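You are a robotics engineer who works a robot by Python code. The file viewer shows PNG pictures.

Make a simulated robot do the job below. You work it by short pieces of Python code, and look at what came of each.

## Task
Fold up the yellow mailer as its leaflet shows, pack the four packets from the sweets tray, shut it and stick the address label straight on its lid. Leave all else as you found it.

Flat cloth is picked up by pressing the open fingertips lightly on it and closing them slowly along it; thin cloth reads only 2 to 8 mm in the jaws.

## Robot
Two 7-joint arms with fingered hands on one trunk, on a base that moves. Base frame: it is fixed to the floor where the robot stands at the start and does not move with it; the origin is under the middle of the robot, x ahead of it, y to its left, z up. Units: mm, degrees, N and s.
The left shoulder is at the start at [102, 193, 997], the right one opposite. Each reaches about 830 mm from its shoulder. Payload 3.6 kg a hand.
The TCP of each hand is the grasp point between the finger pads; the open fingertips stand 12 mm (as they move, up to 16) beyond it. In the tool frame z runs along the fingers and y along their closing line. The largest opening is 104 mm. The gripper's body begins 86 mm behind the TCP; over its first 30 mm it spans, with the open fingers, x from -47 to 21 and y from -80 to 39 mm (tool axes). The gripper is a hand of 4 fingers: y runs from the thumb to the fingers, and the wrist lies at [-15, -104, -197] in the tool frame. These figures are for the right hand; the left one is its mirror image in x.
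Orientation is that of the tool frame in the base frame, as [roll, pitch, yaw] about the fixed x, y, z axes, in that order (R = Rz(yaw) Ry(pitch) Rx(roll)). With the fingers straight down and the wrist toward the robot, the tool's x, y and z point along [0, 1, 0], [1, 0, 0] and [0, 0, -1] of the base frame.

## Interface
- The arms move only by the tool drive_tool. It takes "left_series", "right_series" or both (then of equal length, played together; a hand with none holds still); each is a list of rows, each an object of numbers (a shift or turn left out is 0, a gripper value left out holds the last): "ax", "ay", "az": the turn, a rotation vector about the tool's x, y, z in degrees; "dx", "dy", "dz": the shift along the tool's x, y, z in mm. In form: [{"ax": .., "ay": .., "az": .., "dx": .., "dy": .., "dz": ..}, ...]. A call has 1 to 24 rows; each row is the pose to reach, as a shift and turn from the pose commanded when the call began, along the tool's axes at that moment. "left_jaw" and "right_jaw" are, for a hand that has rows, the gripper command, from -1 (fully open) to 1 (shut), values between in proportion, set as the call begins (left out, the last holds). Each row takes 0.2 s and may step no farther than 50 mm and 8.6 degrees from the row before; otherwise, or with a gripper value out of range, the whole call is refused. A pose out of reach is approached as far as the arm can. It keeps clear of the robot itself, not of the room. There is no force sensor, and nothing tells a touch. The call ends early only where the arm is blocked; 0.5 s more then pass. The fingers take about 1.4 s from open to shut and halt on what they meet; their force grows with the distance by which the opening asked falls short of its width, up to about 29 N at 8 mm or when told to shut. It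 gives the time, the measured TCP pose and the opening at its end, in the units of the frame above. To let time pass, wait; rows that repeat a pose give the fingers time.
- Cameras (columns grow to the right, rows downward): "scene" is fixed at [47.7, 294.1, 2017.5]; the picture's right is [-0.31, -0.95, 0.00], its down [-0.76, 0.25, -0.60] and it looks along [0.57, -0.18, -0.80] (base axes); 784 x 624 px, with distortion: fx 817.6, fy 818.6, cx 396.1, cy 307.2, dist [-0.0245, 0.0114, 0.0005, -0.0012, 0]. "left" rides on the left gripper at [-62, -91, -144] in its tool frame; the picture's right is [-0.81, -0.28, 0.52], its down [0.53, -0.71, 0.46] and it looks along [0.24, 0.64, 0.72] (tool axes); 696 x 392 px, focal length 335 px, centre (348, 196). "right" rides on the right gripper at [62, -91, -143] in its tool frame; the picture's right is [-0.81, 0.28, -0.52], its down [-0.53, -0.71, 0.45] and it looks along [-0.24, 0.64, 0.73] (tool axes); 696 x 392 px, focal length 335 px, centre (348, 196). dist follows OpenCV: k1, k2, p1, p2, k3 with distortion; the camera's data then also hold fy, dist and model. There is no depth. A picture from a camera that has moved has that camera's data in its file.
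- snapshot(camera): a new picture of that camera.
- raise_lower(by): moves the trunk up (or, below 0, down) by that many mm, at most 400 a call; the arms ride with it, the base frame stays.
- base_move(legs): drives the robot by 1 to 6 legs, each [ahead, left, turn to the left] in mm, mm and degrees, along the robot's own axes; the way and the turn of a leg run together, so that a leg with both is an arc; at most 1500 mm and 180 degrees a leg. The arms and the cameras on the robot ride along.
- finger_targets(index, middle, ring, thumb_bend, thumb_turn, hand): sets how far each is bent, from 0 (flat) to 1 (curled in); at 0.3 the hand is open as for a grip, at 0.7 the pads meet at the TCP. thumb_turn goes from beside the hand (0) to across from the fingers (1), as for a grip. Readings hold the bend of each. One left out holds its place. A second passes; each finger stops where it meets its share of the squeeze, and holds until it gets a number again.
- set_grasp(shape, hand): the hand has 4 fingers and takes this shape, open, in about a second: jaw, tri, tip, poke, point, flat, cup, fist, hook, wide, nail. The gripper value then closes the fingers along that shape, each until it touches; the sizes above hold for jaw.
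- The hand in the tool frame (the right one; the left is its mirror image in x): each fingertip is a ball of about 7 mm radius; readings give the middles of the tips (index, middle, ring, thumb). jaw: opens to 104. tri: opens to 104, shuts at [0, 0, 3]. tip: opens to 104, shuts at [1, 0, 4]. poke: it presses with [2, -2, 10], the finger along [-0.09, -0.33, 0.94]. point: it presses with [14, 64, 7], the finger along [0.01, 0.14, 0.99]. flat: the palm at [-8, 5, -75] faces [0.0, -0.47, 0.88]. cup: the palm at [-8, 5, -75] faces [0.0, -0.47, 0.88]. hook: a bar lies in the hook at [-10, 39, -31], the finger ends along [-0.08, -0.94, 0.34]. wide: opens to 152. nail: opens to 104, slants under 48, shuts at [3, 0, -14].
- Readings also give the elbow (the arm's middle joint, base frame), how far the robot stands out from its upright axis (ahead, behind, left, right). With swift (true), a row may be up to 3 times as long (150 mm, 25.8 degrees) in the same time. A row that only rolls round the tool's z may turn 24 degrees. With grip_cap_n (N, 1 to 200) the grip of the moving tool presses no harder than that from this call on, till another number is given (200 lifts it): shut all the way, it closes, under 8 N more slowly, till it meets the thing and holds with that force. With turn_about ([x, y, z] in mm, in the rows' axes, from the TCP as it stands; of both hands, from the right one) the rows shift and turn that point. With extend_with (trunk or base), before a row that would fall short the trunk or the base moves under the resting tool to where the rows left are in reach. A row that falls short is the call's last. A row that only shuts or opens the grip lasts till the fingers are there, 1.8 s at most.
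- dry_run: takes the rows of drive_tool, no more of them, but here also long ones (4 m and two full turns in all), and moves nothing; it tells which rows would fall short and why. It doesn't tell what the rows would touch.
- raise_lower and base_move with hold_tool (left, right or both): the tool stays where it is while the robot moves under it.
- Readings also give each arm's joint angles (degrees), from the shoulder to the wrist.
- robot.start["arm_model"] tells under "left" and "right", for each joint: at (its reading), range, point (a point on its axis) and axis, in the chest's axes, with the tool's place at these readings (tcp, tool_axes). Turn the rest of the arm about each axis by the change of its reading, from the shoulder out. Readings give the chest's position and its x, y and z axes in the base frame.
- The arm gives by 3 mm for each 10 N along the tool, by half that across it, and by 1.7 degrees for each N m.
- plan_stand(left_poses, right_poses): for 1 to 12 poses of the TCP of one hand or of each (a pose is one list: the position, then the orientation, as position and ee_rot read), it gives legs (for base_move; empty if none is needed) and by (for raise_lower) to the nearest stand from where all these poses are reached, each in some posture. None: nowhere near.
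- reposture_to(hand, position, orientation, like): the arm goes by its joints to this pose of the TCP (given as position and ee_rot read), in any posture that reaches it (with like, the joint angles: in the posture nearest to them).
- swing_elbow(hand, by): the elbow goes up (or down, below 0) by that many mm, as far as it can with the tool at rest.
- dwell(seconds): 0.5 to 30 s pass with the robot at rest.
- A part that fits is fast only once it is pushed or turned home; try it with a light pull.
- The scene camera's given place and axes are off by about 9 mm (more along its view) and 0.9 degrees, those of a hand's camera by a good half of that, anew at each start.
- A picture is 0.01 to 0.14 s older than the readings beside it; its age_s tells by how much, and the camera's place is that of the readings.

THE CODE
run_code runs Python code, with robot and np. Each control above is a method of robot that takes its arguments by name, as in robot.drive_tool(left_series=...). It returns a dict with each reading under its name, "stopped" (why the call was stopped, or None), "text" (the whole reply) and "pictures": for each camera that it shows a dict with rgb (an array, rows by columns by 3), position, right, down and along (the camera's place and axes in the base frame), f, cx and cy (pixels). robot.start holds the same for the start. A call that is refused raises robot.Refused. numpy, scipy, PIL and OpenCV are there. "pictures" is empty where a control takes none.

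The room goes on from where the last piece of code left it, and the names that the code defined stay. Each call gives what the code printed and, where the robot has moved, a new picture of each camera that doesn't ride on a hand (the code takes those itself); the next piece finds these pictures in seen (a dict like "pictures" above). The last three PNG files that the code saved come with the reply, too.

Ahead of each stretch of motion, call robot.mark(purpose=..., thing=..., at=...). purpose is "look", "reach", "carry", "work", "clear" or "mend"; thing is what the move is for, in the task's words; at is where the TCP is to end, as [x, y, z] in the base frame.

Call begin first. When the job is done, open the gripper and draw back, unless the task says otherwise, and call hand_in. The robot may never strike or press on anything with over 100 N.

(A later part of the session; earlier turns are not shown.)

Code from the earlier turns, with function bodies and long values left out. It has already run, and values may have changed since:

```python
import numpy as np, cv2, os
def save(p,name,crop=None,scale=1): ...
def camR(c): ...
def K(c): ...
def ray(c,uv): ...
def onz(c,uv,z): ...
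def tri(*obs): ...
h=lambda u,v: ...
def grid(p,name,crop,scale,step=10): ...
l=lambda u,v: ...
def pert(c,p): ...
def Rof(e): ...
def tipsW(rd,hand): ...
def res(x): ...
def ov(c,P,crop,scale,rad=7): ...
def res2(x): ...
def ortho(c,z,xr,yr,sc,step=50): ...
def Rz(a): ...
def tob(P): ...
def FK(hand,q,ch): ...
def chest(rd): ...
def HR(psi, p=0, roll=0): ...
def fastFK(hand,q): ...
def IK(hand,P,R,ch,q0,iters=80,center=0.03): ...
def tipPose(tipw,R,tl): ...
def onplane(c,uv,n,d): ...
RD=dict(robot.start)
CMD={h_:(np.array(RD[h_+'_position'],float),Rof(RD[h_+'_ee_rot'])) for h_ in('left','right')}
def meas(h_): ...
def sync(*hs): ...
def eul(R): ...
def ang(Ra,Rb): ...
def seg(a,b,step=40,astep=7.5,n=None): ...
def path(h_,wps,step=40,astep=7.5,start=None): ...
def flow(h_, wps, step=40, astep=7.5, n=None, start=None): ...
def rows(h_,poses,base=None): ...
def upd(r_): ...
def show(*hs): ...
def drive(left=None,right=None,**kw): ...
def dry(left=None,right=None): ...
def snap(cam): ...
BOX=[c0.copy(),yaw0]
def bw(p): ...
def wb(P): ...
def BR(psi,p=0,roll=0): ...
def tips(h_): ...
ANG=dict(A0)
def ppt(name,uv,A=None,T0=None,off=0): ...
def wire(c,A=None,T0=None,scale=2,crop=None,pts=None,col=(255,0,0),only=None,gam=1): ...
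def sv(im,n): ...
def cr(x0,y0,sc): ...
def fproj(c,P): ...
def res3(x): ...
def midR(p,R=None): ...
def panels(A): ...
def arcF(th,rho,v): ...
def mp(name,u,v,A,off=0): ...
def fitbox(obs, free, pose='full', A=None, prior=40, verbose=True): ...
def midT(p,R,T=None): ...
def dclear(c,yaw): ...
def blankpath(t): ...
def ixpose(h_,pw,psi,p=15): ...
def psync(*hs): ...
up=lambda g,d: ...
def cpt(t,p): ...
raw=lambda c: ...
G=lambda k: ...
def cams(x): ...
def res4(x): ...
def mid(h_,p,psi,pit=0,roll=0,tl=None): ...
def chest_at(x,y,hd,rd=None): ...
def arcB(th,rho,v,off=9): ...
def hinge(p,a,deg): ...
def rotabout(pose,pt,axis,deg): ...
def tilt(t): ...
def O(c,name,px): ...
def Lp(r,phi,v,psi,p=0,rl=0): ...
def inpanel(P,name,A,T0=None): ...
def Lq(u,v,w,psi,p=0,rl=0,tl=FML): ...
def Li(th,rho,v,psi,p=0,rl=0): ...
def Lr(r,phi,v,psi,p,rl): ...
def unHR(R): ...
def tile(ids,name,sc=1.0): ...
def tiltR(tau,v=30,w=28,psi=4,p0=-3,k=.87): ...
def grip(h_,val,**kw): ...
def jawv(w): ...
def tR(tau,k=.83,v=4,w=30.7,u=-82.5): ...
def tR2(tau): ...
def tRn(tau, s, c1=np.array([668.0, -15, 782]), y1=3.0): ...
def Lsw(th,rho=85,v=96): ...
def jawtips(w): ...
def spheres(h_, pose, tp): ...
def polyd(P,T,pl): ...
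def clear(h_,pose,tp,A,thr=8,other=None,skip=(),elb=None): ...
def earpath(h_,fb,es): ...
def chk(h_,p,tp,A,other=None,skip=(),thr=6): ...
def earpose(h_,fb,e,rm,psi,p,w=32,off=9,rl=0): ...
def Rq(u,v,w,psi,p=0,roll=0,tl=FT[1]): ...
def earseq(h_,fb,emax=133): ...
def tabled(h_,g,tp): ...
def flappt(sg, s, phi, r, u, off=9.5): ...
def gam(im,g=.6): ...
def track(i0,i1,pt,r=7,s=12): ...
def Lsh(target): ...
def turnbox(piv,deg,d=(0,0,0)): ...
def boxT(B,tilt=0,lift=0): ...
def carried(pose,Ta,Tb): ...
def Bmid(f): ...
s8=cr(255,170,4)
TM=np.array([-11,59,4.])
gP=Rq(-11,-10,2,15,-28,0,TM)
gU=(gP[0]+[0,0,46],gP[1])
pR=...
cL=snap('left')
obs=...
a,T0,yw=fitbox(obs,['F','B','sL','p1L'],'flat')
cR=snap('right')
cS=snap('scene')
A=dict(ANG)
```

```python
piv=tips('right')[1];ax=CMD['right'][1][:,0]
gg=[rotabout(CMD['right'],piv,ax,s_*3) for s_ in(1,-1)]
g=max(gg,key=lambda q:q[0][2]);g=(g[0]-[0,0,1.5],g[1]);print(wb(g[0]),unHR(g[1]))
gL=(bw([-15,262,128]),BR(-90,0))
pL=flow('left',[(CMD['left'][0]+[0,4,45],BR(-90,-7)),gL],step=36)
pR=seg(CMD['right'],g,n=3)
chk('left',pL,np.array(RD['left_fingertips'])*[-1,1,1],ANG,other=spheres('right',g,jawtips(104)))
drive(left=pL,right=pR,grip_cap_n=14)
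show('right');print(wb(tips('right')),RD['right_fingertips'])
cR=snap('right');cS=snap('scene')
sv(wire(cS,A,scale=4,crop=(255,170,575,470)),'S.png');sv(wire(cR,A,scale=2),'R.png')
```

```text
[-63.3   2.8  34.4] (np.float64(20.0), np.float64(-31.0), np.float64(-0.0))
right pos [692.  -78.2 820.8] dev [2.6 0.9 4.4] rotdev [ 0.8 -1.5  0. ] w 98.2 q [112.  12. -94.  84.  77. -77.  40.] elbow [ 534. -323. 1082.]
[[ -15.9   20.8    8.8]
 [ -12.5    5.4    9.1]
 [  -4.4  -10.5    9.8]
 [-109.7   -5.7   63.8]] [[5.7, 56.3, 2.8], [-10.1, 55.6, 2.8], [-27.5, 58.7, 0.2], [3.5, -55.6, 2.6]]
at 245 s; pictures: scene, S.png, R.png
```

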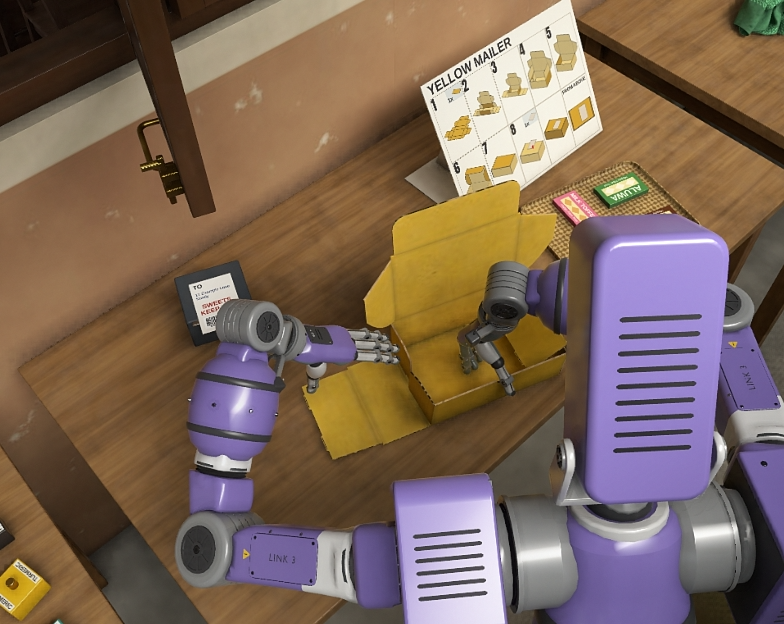

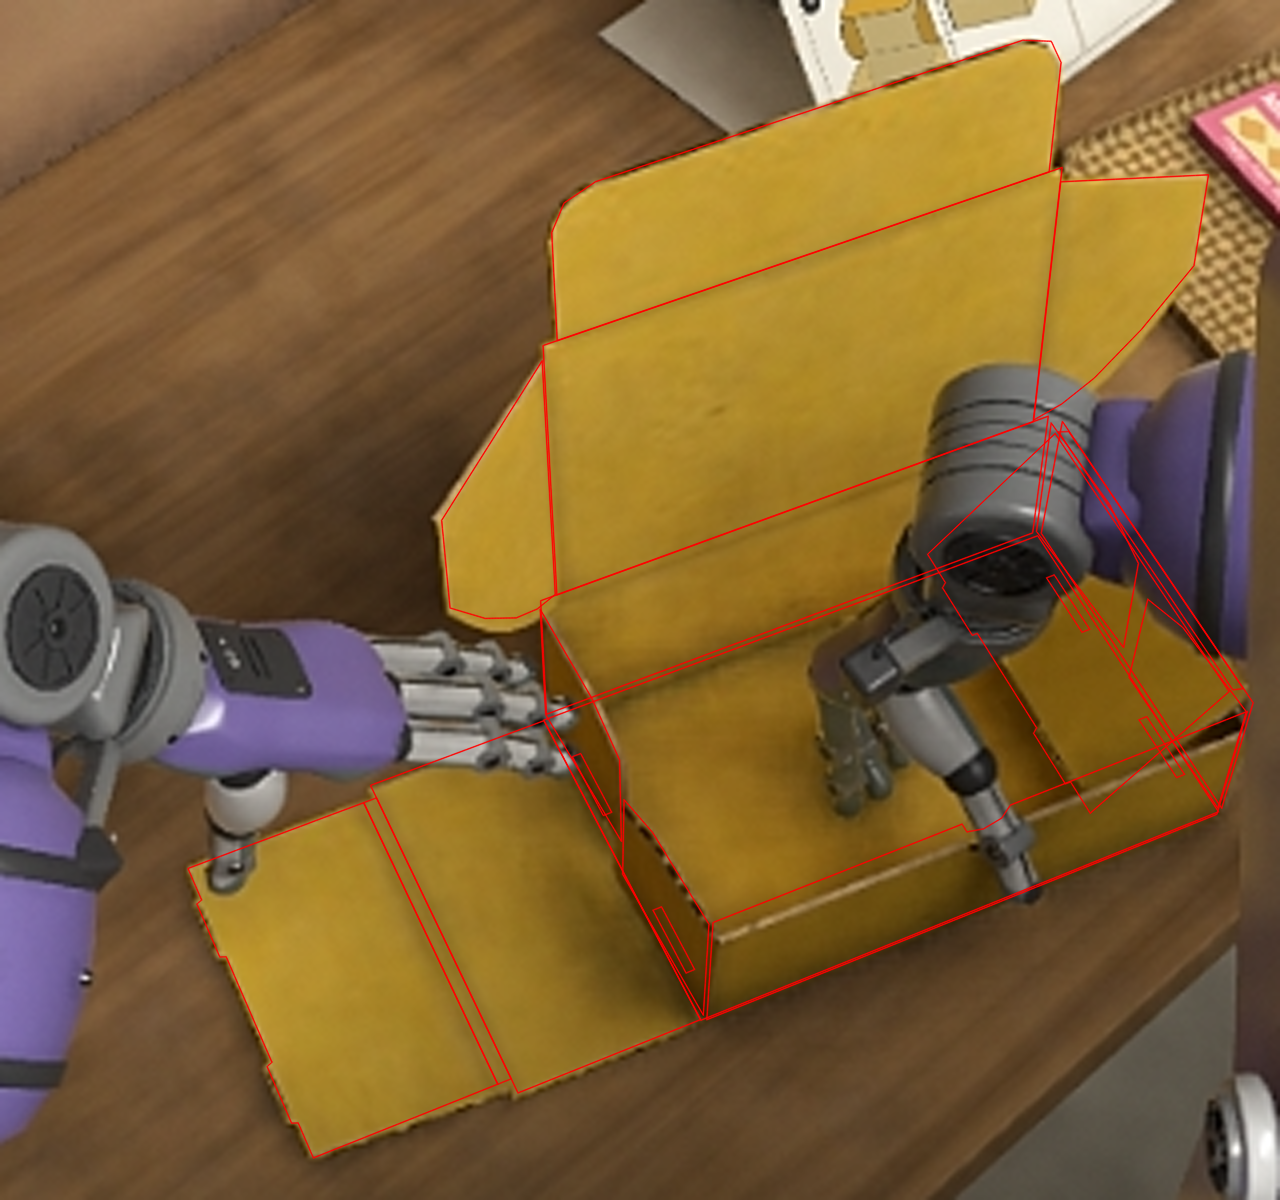

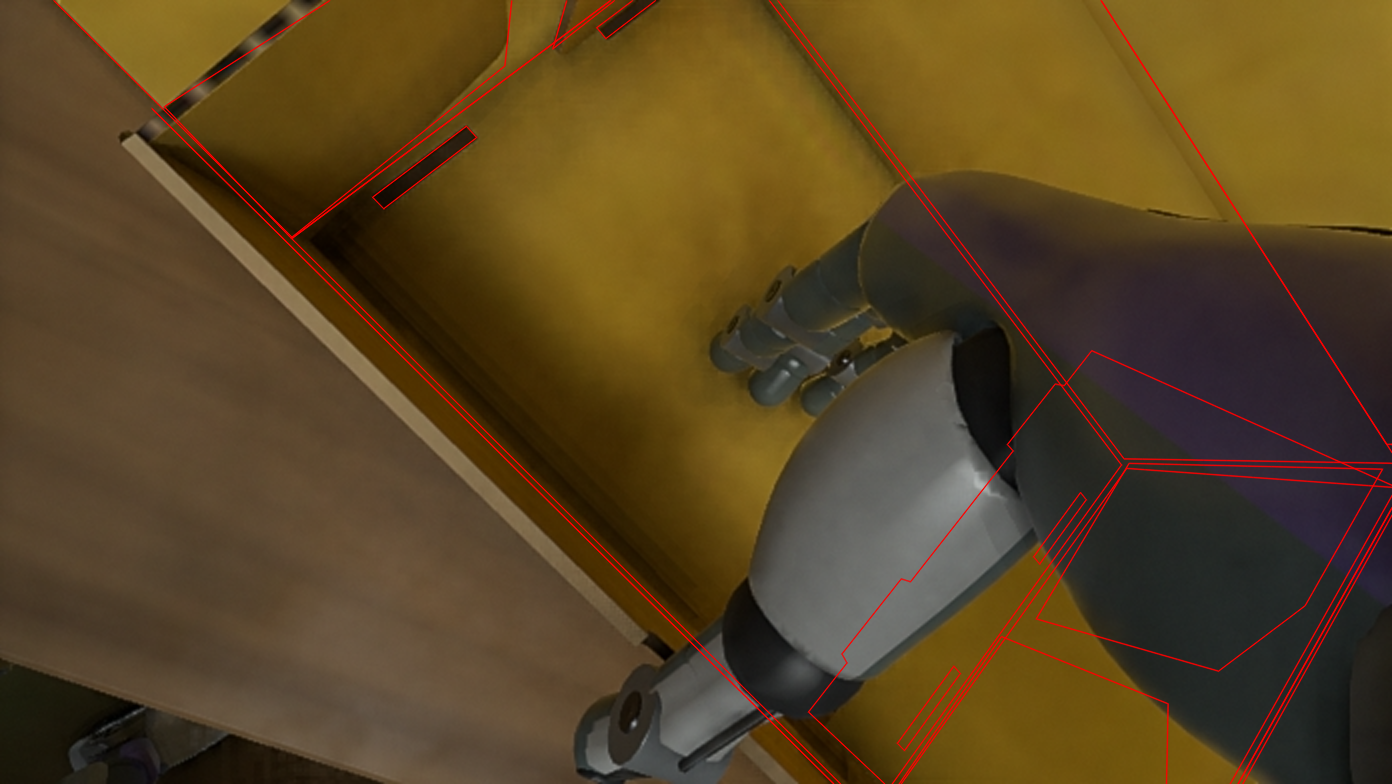

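```python
R_=CMD['right']
pR=flow('right',[(R_[0]+[-4,0,50],R_[1]),(bw([-46,-40,112]),BR(42,-17)),(bw([-22,-92,112]),BR(74,-4)),(bw([-10,-116,84]),BR(90,0))],step=32,astep=8.2)
pL=flow('left',[(bw([-15,150,124]),BR(-90,0)),(bw([-15,70,112]),BR(-90,0)),(bw([-15,47,70]),BR(-90,0)),(bw([-15,46,18]),BR(-90,0))],step=34)+[(bw([-15,46,4.5]),BR(-90,0))]
pL=[CMD['left']]*3+pL
n=max(len(pL),len(pR));pR2=pR+[pR[-1]]*(n-len(pR));pL2=pL+[pL[-1]]*(n-len(pL));print(len(pL),len(pR))
for i in range(n):
    c=clear('left',pL2[i],jawtips(94 if i>7 else 150),ANG,thr=6,other=spheres('right',pR2[i],jawtips(80)),skip=('base',))+clear('right',pR2[i],jawtips(76),ANG,thr=6,skip=('base',))
    if c: print(i,c)
t=dry(left=pL2,right=pR2)
if 'every row' in t:
    robot.mark(purpose='mend',thing='mailer right inner flap (its tabs did not catch)',at=[float(x) for x in bw([-10,-121,24])])
    drive(left=pL2,right=pR2,left_jaw=-.8,right_jaw=jawv(74),grip_cap_n=200);show()
    print(wb(tips('left')),wb(tips('right')))
    cR=snap('right');cS=snap('scene');cL=snap('left')
    sv(wire(cS,ANG,scale=4,crop=(255,170,575,470)),'S.png');sv(wire(cR,ANG,scale=2),'R.png');sv(wire(cL,ANG,scale=2),'L.png')
```

```text
13 12
7 ['HAND middletip-index 15']
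8 ['HAND middle-index 15']
9 ['HAND middle-index 12']
every row is in reach
left fingertips at the last pose, as now bent (base frame): [[727.0, -129.0, 812.0], [750.0, -137.0, 806.0], [772.0, -127.0, 811.0], [736.0, 3.0, 782.0]]
right fingertips at the last pose, as now bent (base frame): [[743.0, -135.0, 862.0], [759.0, -135.0, 862.0], [775.0, -129.0, 865.0], [757.0, -247.0, 863.0]]
left pos [729.2 -34.1 793.3] dev [-4.  -2.9  6.8] rotdev [-1.  -0.2 -0.3] w 95.0 q [ 63.  30. -32.  98.  66. -79. -36.] elbow [526. 262. 912.]
right pos [ 753.4 -190.2  865.7] dev [-0.9  1.7 -0.3] rotdev [ 0.1 -0.2  0.1] w 75.2 q [106.  24. -76.  62. 110. -81. -76.] elbow [ 499. -379. 1063.]
[[-25.   -6.2   7.3]
 [-10.3  -9.3   9.4]
 [  8.5 -12.1  11.7]
 [-19.2  97.7   7.8]] [[ -16.4  -70.1   80. ]
 [  -0.2  -70.    80.3]
 [  16.   -69.    83.5]
 [ -10.3 -159.4   80.4]]
at 249 s; pictures: scene, S.png, R.png, L.png
```

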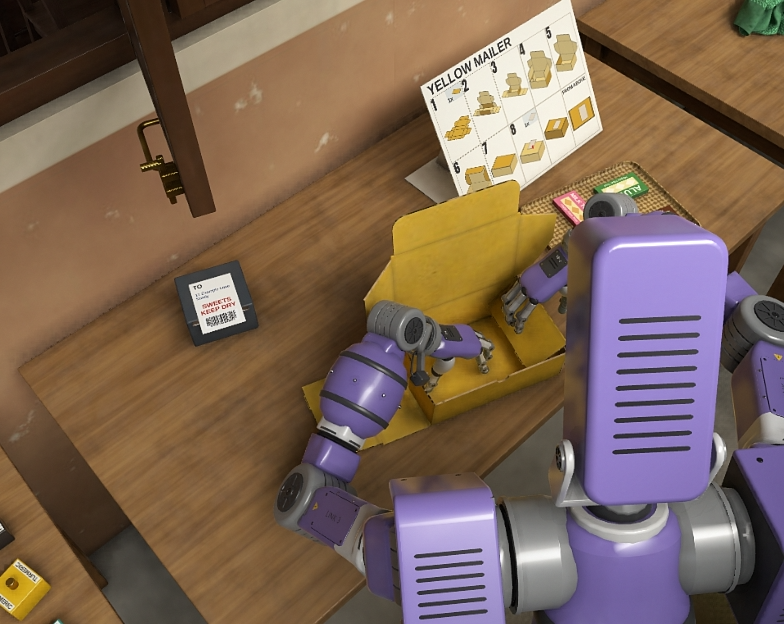

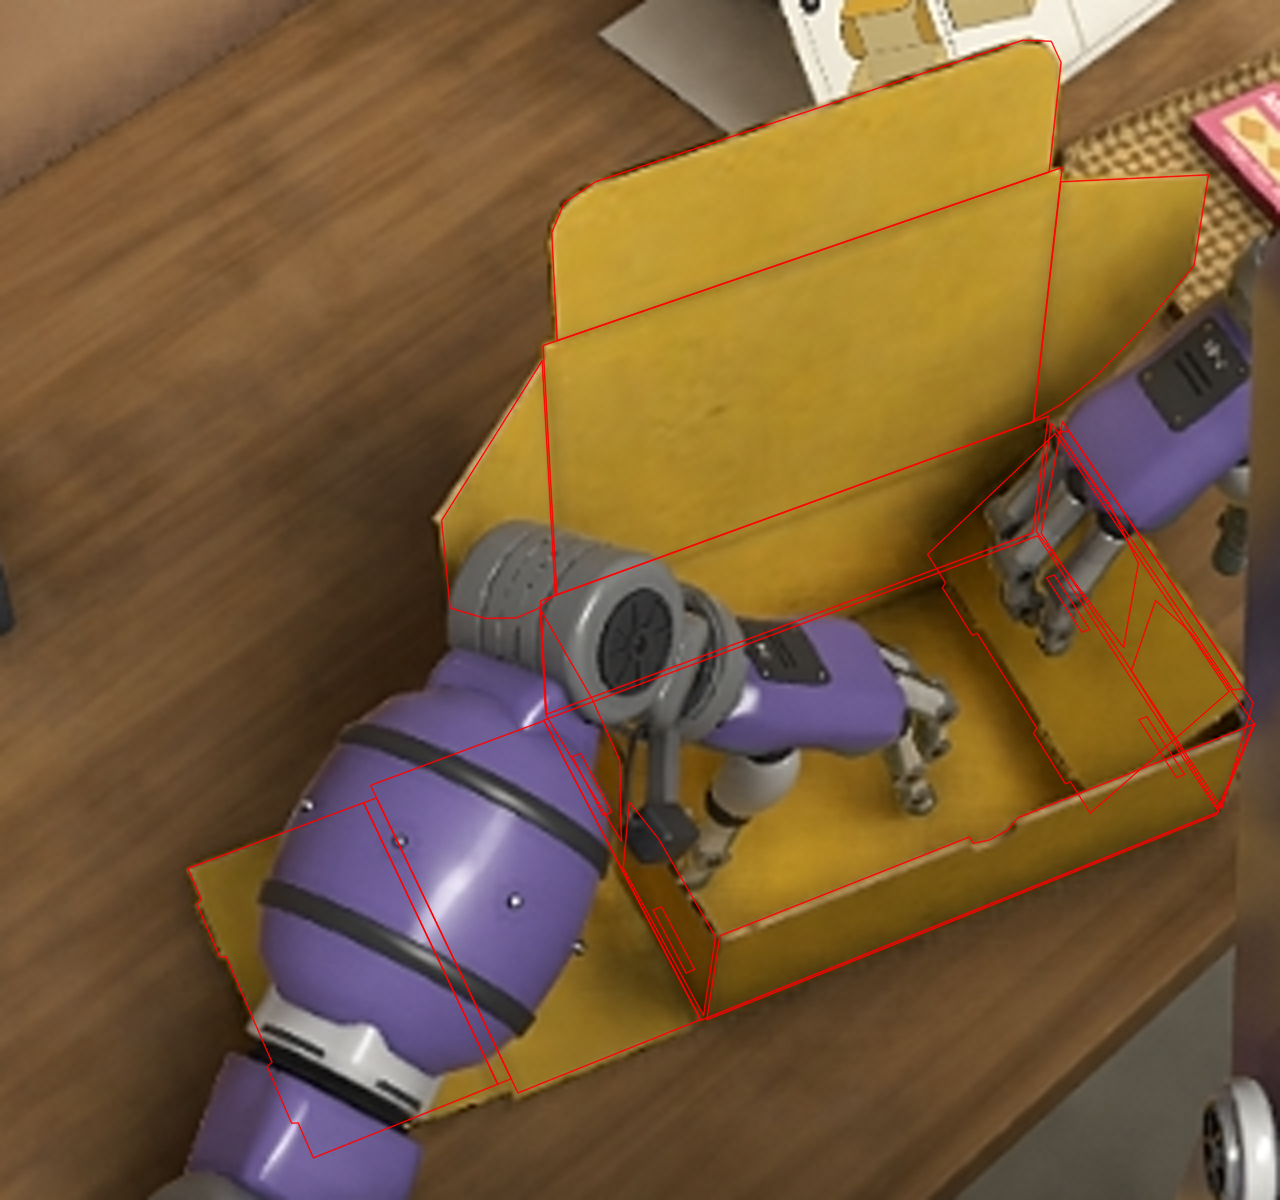

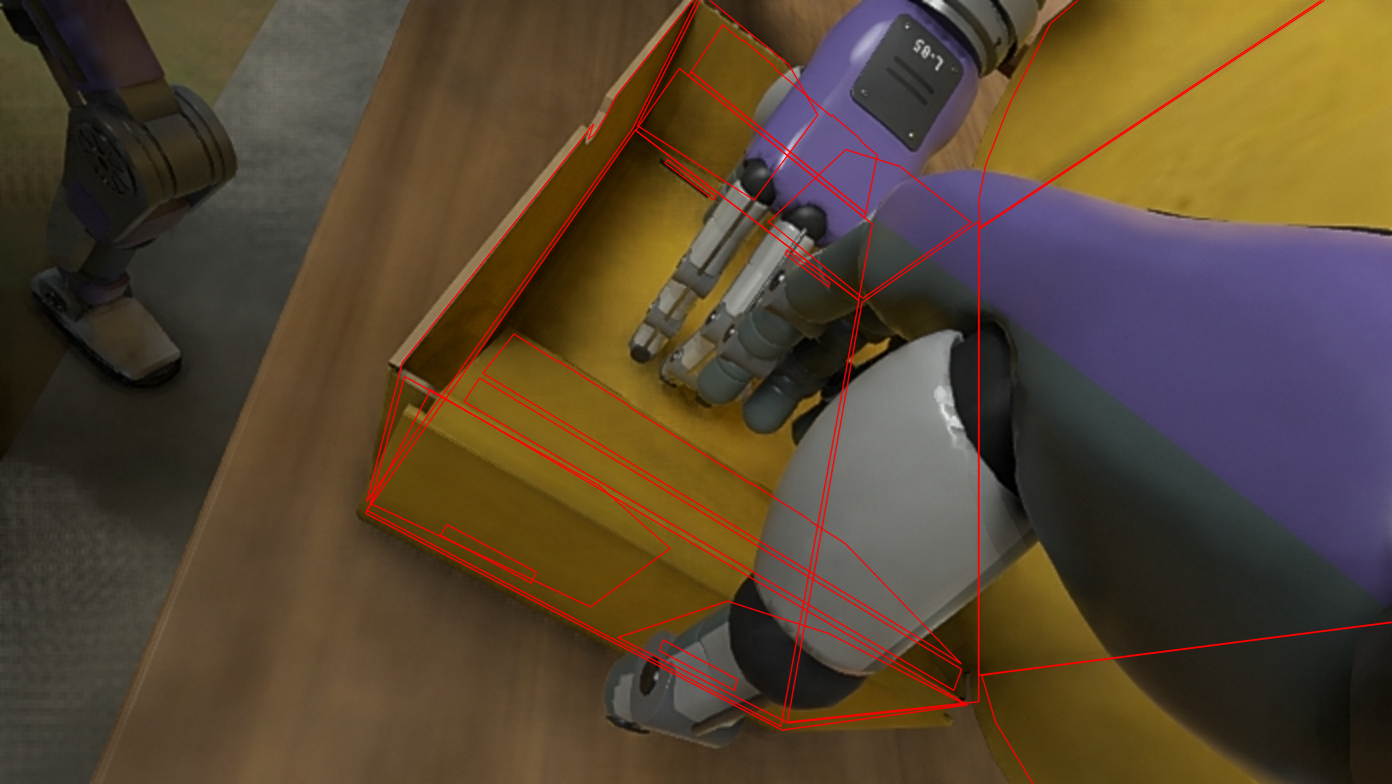

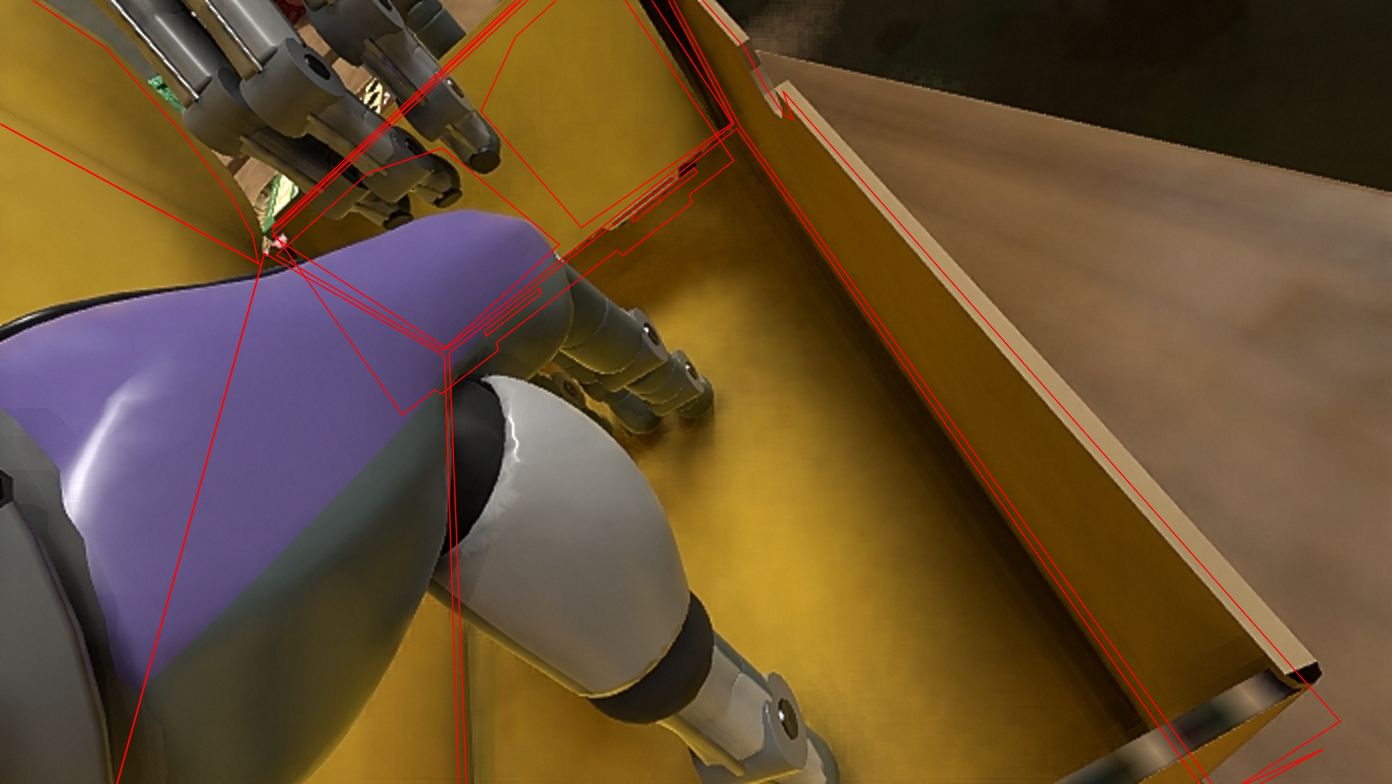

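```python
g=(bw([-12,-123.5,23]),BR(90,0))
robot.mark(purpose='work',thing='mailer right inner flap',at=[float(x) for x in g[0]])
drive(right=flow('right',[(bw([-11,-119,55]),BR(90,0)),g],step=16),right_jaw=jawv(44));show('right');print(wb(tips('right')))
grip('right',1.0);show('right');print(wb(tips('right')),RD['right_bend'])
cR=snap('right');cS=snap('scene');cL=snap('left')
A=dict(ANG);A.update(p1R=90,p2R=90,sR=90)
sv(wire(cR,A,scale=2),'R.png');save(gam(cL['rgb'],.6),'L.png',crop=(230,0,430,150),scale=6);sv(wire(cL,A,scale=6,crop=(230,0,430,150),only=['fR','slotRF','base']),'L2.png')
```

```text
right pos [ 753.  -200.3  804.2] dev [-0.  -0.7 -0.8] rotdev [ 0.1 -0.2 -0. ] w 43.9 q [101.  22. -75.  56. 108. -78. -82.] elbow [ 498. -367. 1033.]
[[ -18.   -94.3   18. ]
 [  -1.   -94.8   17.8]
 [  15.   -94.8   22.7]
 [ -11.9 -153.8   19.3]]
grip right 17.5 t 253.1
right pos [ 752.4 -204.7  800.4] dev [-0.6 -5.1 -4.6] rotdev [-0.2 -0.  -0.2] w 17.5 q [100.  22. -75.  55. 108. -78. -83.] elbow [ 498. -372. 1037.]
[[ -18.9 -111.5   16.3]
 [  -1.7 -110.7   17.8]
 [  13.6 -109.9   18.7]
 [ -13.2 -131.1   18.2]] [0.65, 0.63, 0.63, 0.72, 1.0]
at 253 s; pictures: scene, R.png, L.png, L2.png
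```

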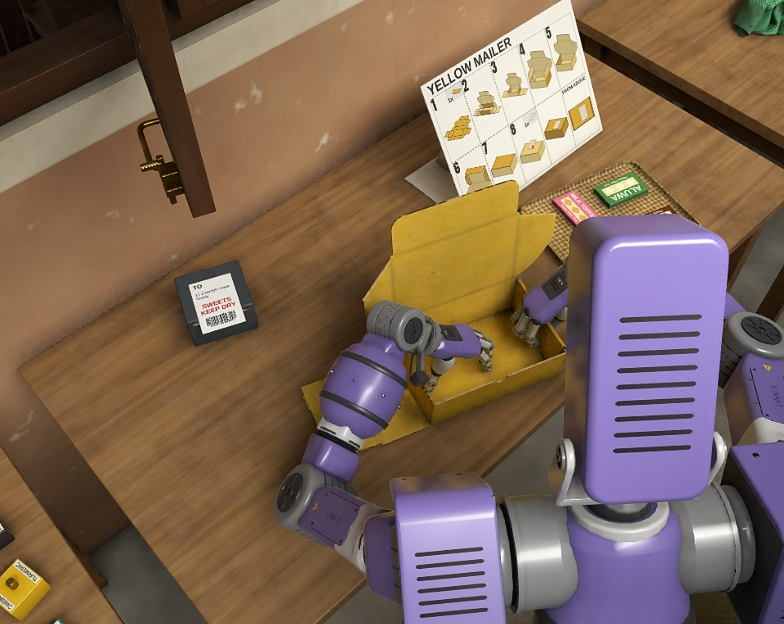

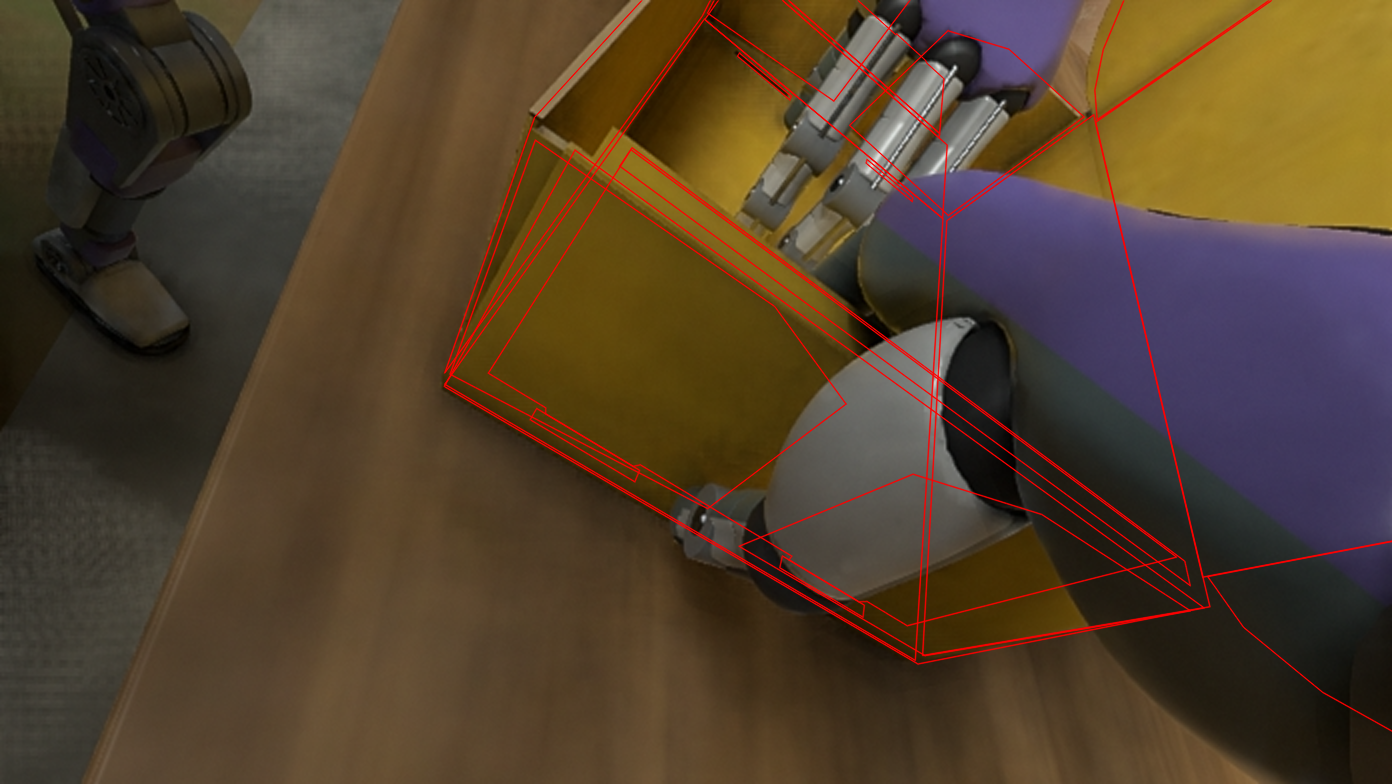

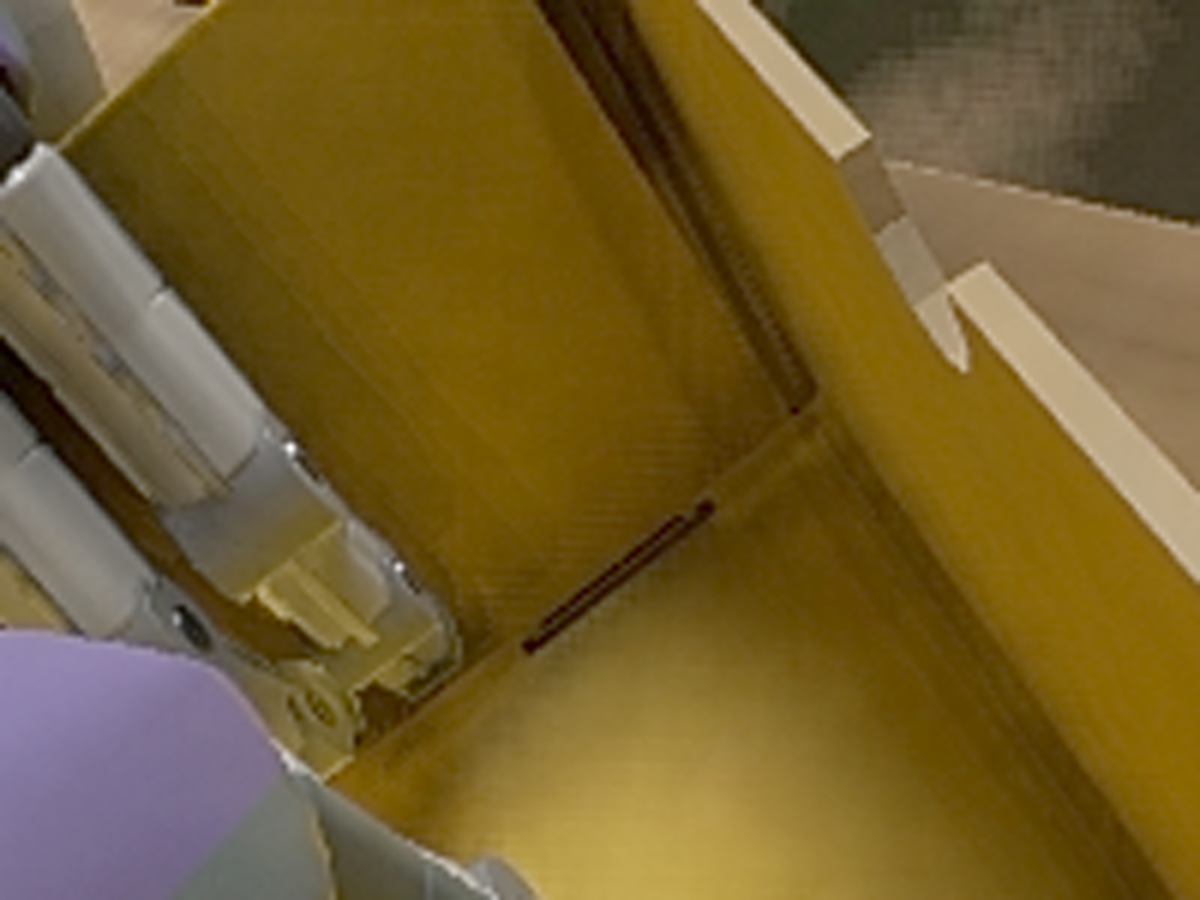

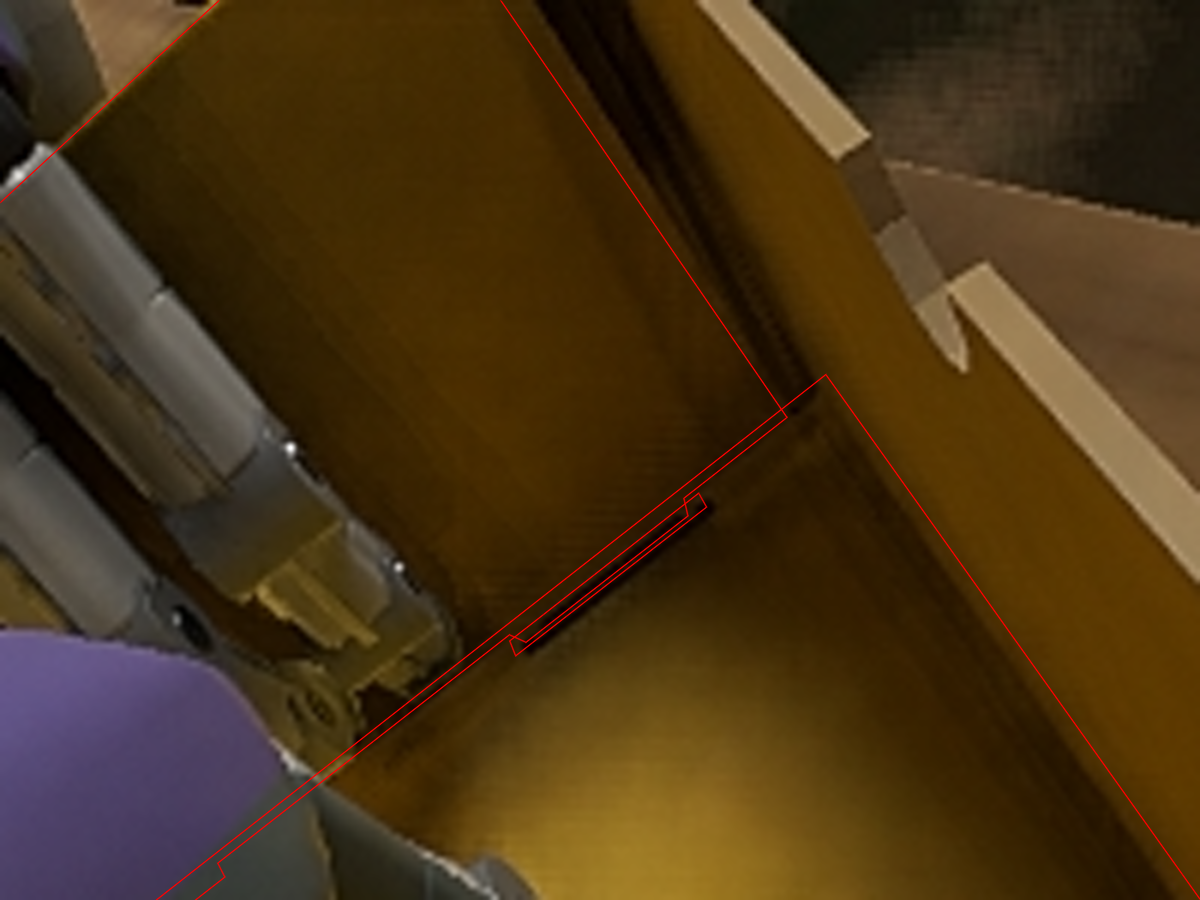

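```python
cL0=cL
g=(bw([-12,-126,13]),BR(90,0))
drive(right=seg(CMD['right'],g,n=2));show('right');print(wb(tips('right')),RD['right_bend'])
cR=snap('right');cL=snap('left')
def tabview(c,k=14,crop=(300,55,380,125)):
    x=c['rgb'][crop[1]:crop[3],crop[0]:crop[2]].astype(float);x=x/np.percentile(x,80)*200
    return cv2.resize(np.clip(x,0,255).astype(np.uint8),None,fx=k,fy=k,interpolation=cv2.INTER_CUBIC)
sv(np.hstack([tabview(cL0,9),tabview(cL,9)]),'L.png');save(gam(cR['rgb'],.7),'R.png',crop=(220,20,460,200),scale=5)
```

```text
right pos [ 752.8 -206.1  799.2] dev [-0.5 -4.   4.2] rotdev [ 0.2 -0.3 -0.1] w 17.1 q [100.  22. -75.  54. 108. -78. -84.] elbow [ 497. -366. 1033.]
[[ -18.7 -112.9   15.2]
 [  -1.5 -112.1   16.8]
 [  14.7 -112.1   17.7]
 [ -12.9 -130.    17.6]] [0.65, 0.64, 0.62, 0.73, 1.0]
at 254 s; pictures: scene, L.png, R.png
```

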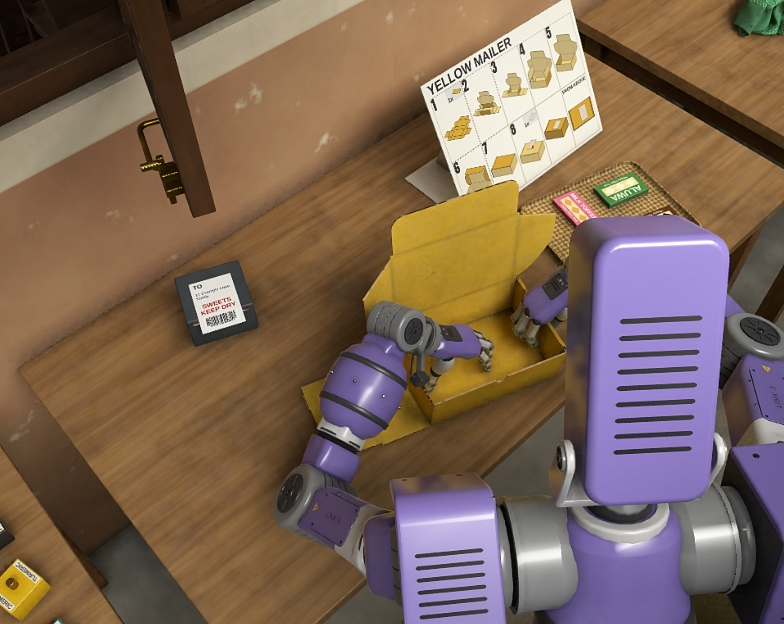

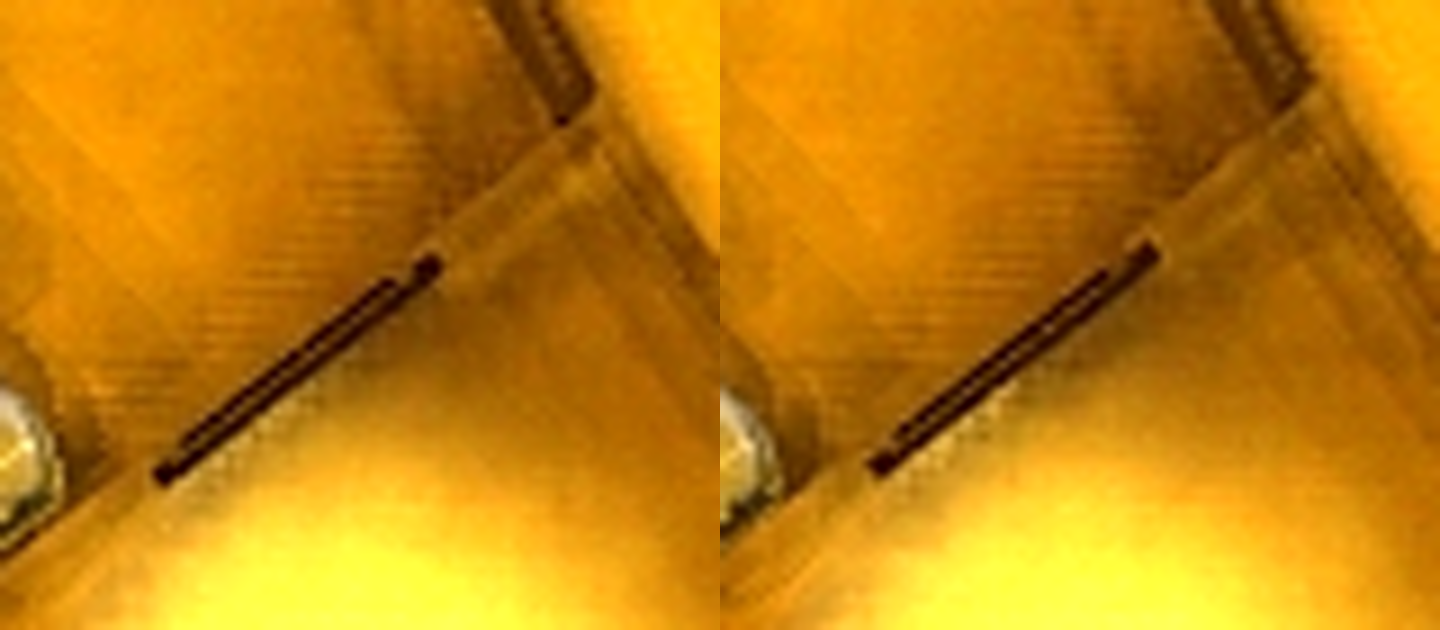

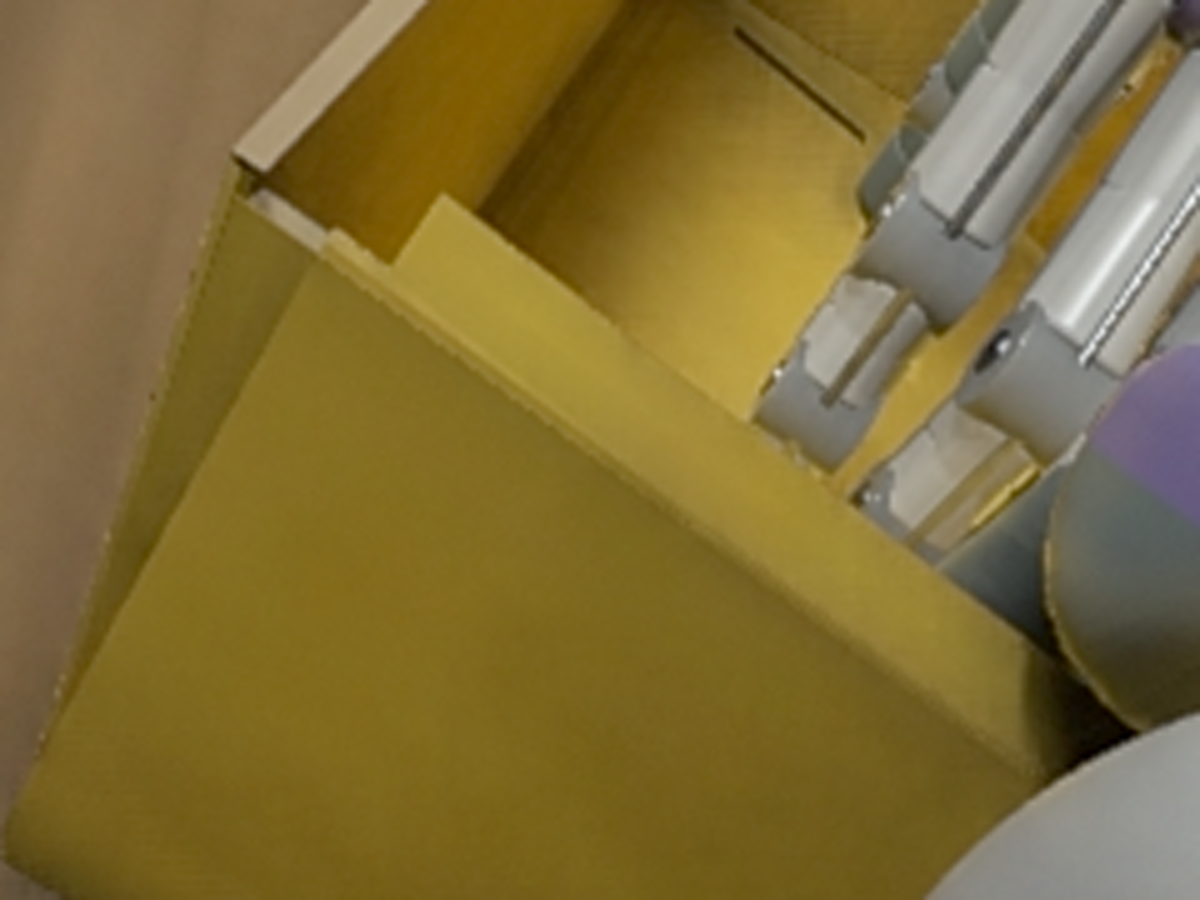

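```python
ANG.update(p1R=72,p2R=108,sR=90)
ch=chest(RD);oth=spheres('right',meas('right'),jawtips(10))
for psi in(-20,-10,0):
    g=(bw([-140,-100,45]),BR(psi,0));q,e,pts=IK('left',g[0],g[1],ch,RD['left_joint angles'])
    print(psi,np.round(q),round(e,1),np.round(pts[3]),clear('left',g,jawtips(0),ANG,thr=30,other=oth))
gK=(bw([-150,-100,45]),BR(-5,0))
pL=flow('left',[(bw([-18,46,60]),BR(-88,0)),(bw([-50,30,106]),BR(-70,0)),(bw([-125,-25,108]),BR(-40,0)),(bw([-160,-80,75]),BR(-14,0)),gK],step=36,astep=8.2)
print(len(pL));dry(left=pL)
for i,g in enumerate(pL):
    c=clear('left',g,jawtips(max(0,94-14*i)),ANG,thr=10,other=oth,skip=('base',))
    if c: print(i,c)
```

```text
-20 [  62.    0.  -57.  113.   -4. -109.   55.] 0.0 [497.  97. 874.] ['F:ring -7', 'eFR:index 12', 'sR:index 18', 'spR:middle 25', 'fR:middle 22']
-10 [  49.  -13.  -47.  110.  -27. -108.   43.] 0.0 [420.  45. 854.] ['F:ring -3', 'eFR:index 11', 'sR:index 18', 'spR:index 23', 'fR:index 21']
0 [  47.  -18.  -46.  106.  -36. -110.   48.] 0.0 [404.  24. 859.] ['F:ring 1', 'eFR:index 14', 'sR:index 20', 'spR:index 23', 'fR:index 20']
12
every row is in reach
left fingertips at the last pose, as now bent (base frame): [[663.0, -196.0, 824.0], [664.0, -178.0, 824.0], [664.0, -162.0, 828.0], [555.0, -191.0, 825.0]]
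11 ['F:ring 9']
at 254 s; pictures: scene
```

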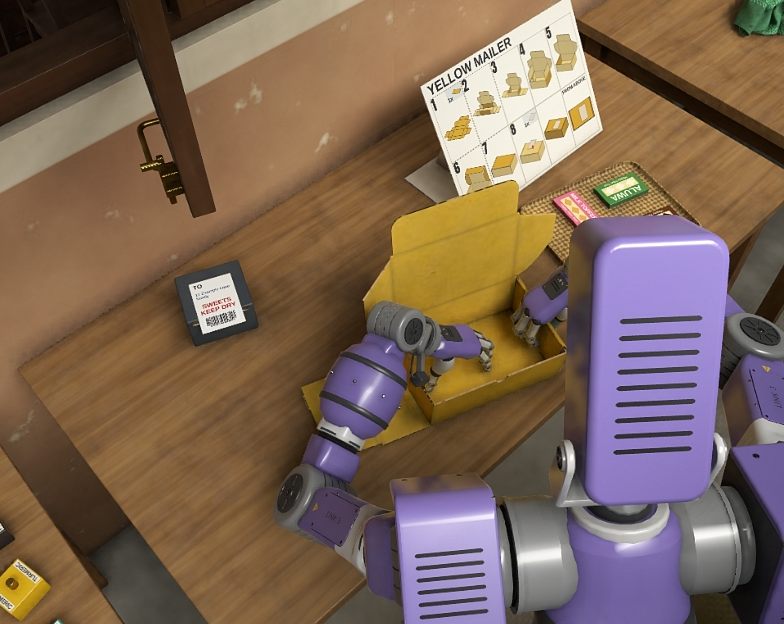

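```python
gK=(bw([-147,-100,45]),BR(-5,0))
pL=flow('left',[(bw([-18,46,60]),BR(-88,0)),(bw([-50,30,106]),BR(-70,0)),(bw([-125,-25,108]),BR(-40,0)),(bw([-160,-80,75]),BR(-14,0)),gK],step=36,astep=8.2)
gr=(bw([-12,-128,14]),BR(90,0))
robot.mark(purpose='mend',thing='mailer front wall (its ear props the right spine)',at=[float(x) for x in gK[0]])
drive(left=pL,right=[gr],left_jaw=1.0);show();print(wb(tips('left')),wb(tips('right')))
cR=snap('right');cS=snap('scene');cL=snap('left')
sv(wire(cS,ANG,scale=4,crop=(255,170,575,470)),'S.png');sv(wire(cR,ANG,scale=2),'R.png');sv(wire(cL,ANG,scale=2),'L.png')
```

```text
left pos [ 610.4 -186.4  830.6] dev [-6.   3.2  3.6] rotdev [ 0.1  0.1 -0.3] w 12.2 q [  95.    6.  -87.  111.   30. -113.  105.] elbow [605.  99. 993.]
right pos [ 755.  -204.4  801.3] dev [ 1.5 -0.3  5.3] rotdev [ 0.2 -0.2  0.3] w 16.8 q [100.  22. -75.  54. 108. -79. -84.] elbow [ 498. -367. 1033.]
[[-143.6 -102.7   44.5]
 [-139.6  -86.    44.7]
 [-139.6  -70.7   49. ]
 [-169.5  -93.9   45.2]] [[ -16.4 -111.5   17.3]
 [  -0.5 -111.1   18.1]
 [  16.  -110.6   20.7]
 [ -10.5 -128.5   19.7]]
at 257 s; pictures: scene, S.png, R.png, L.png
```

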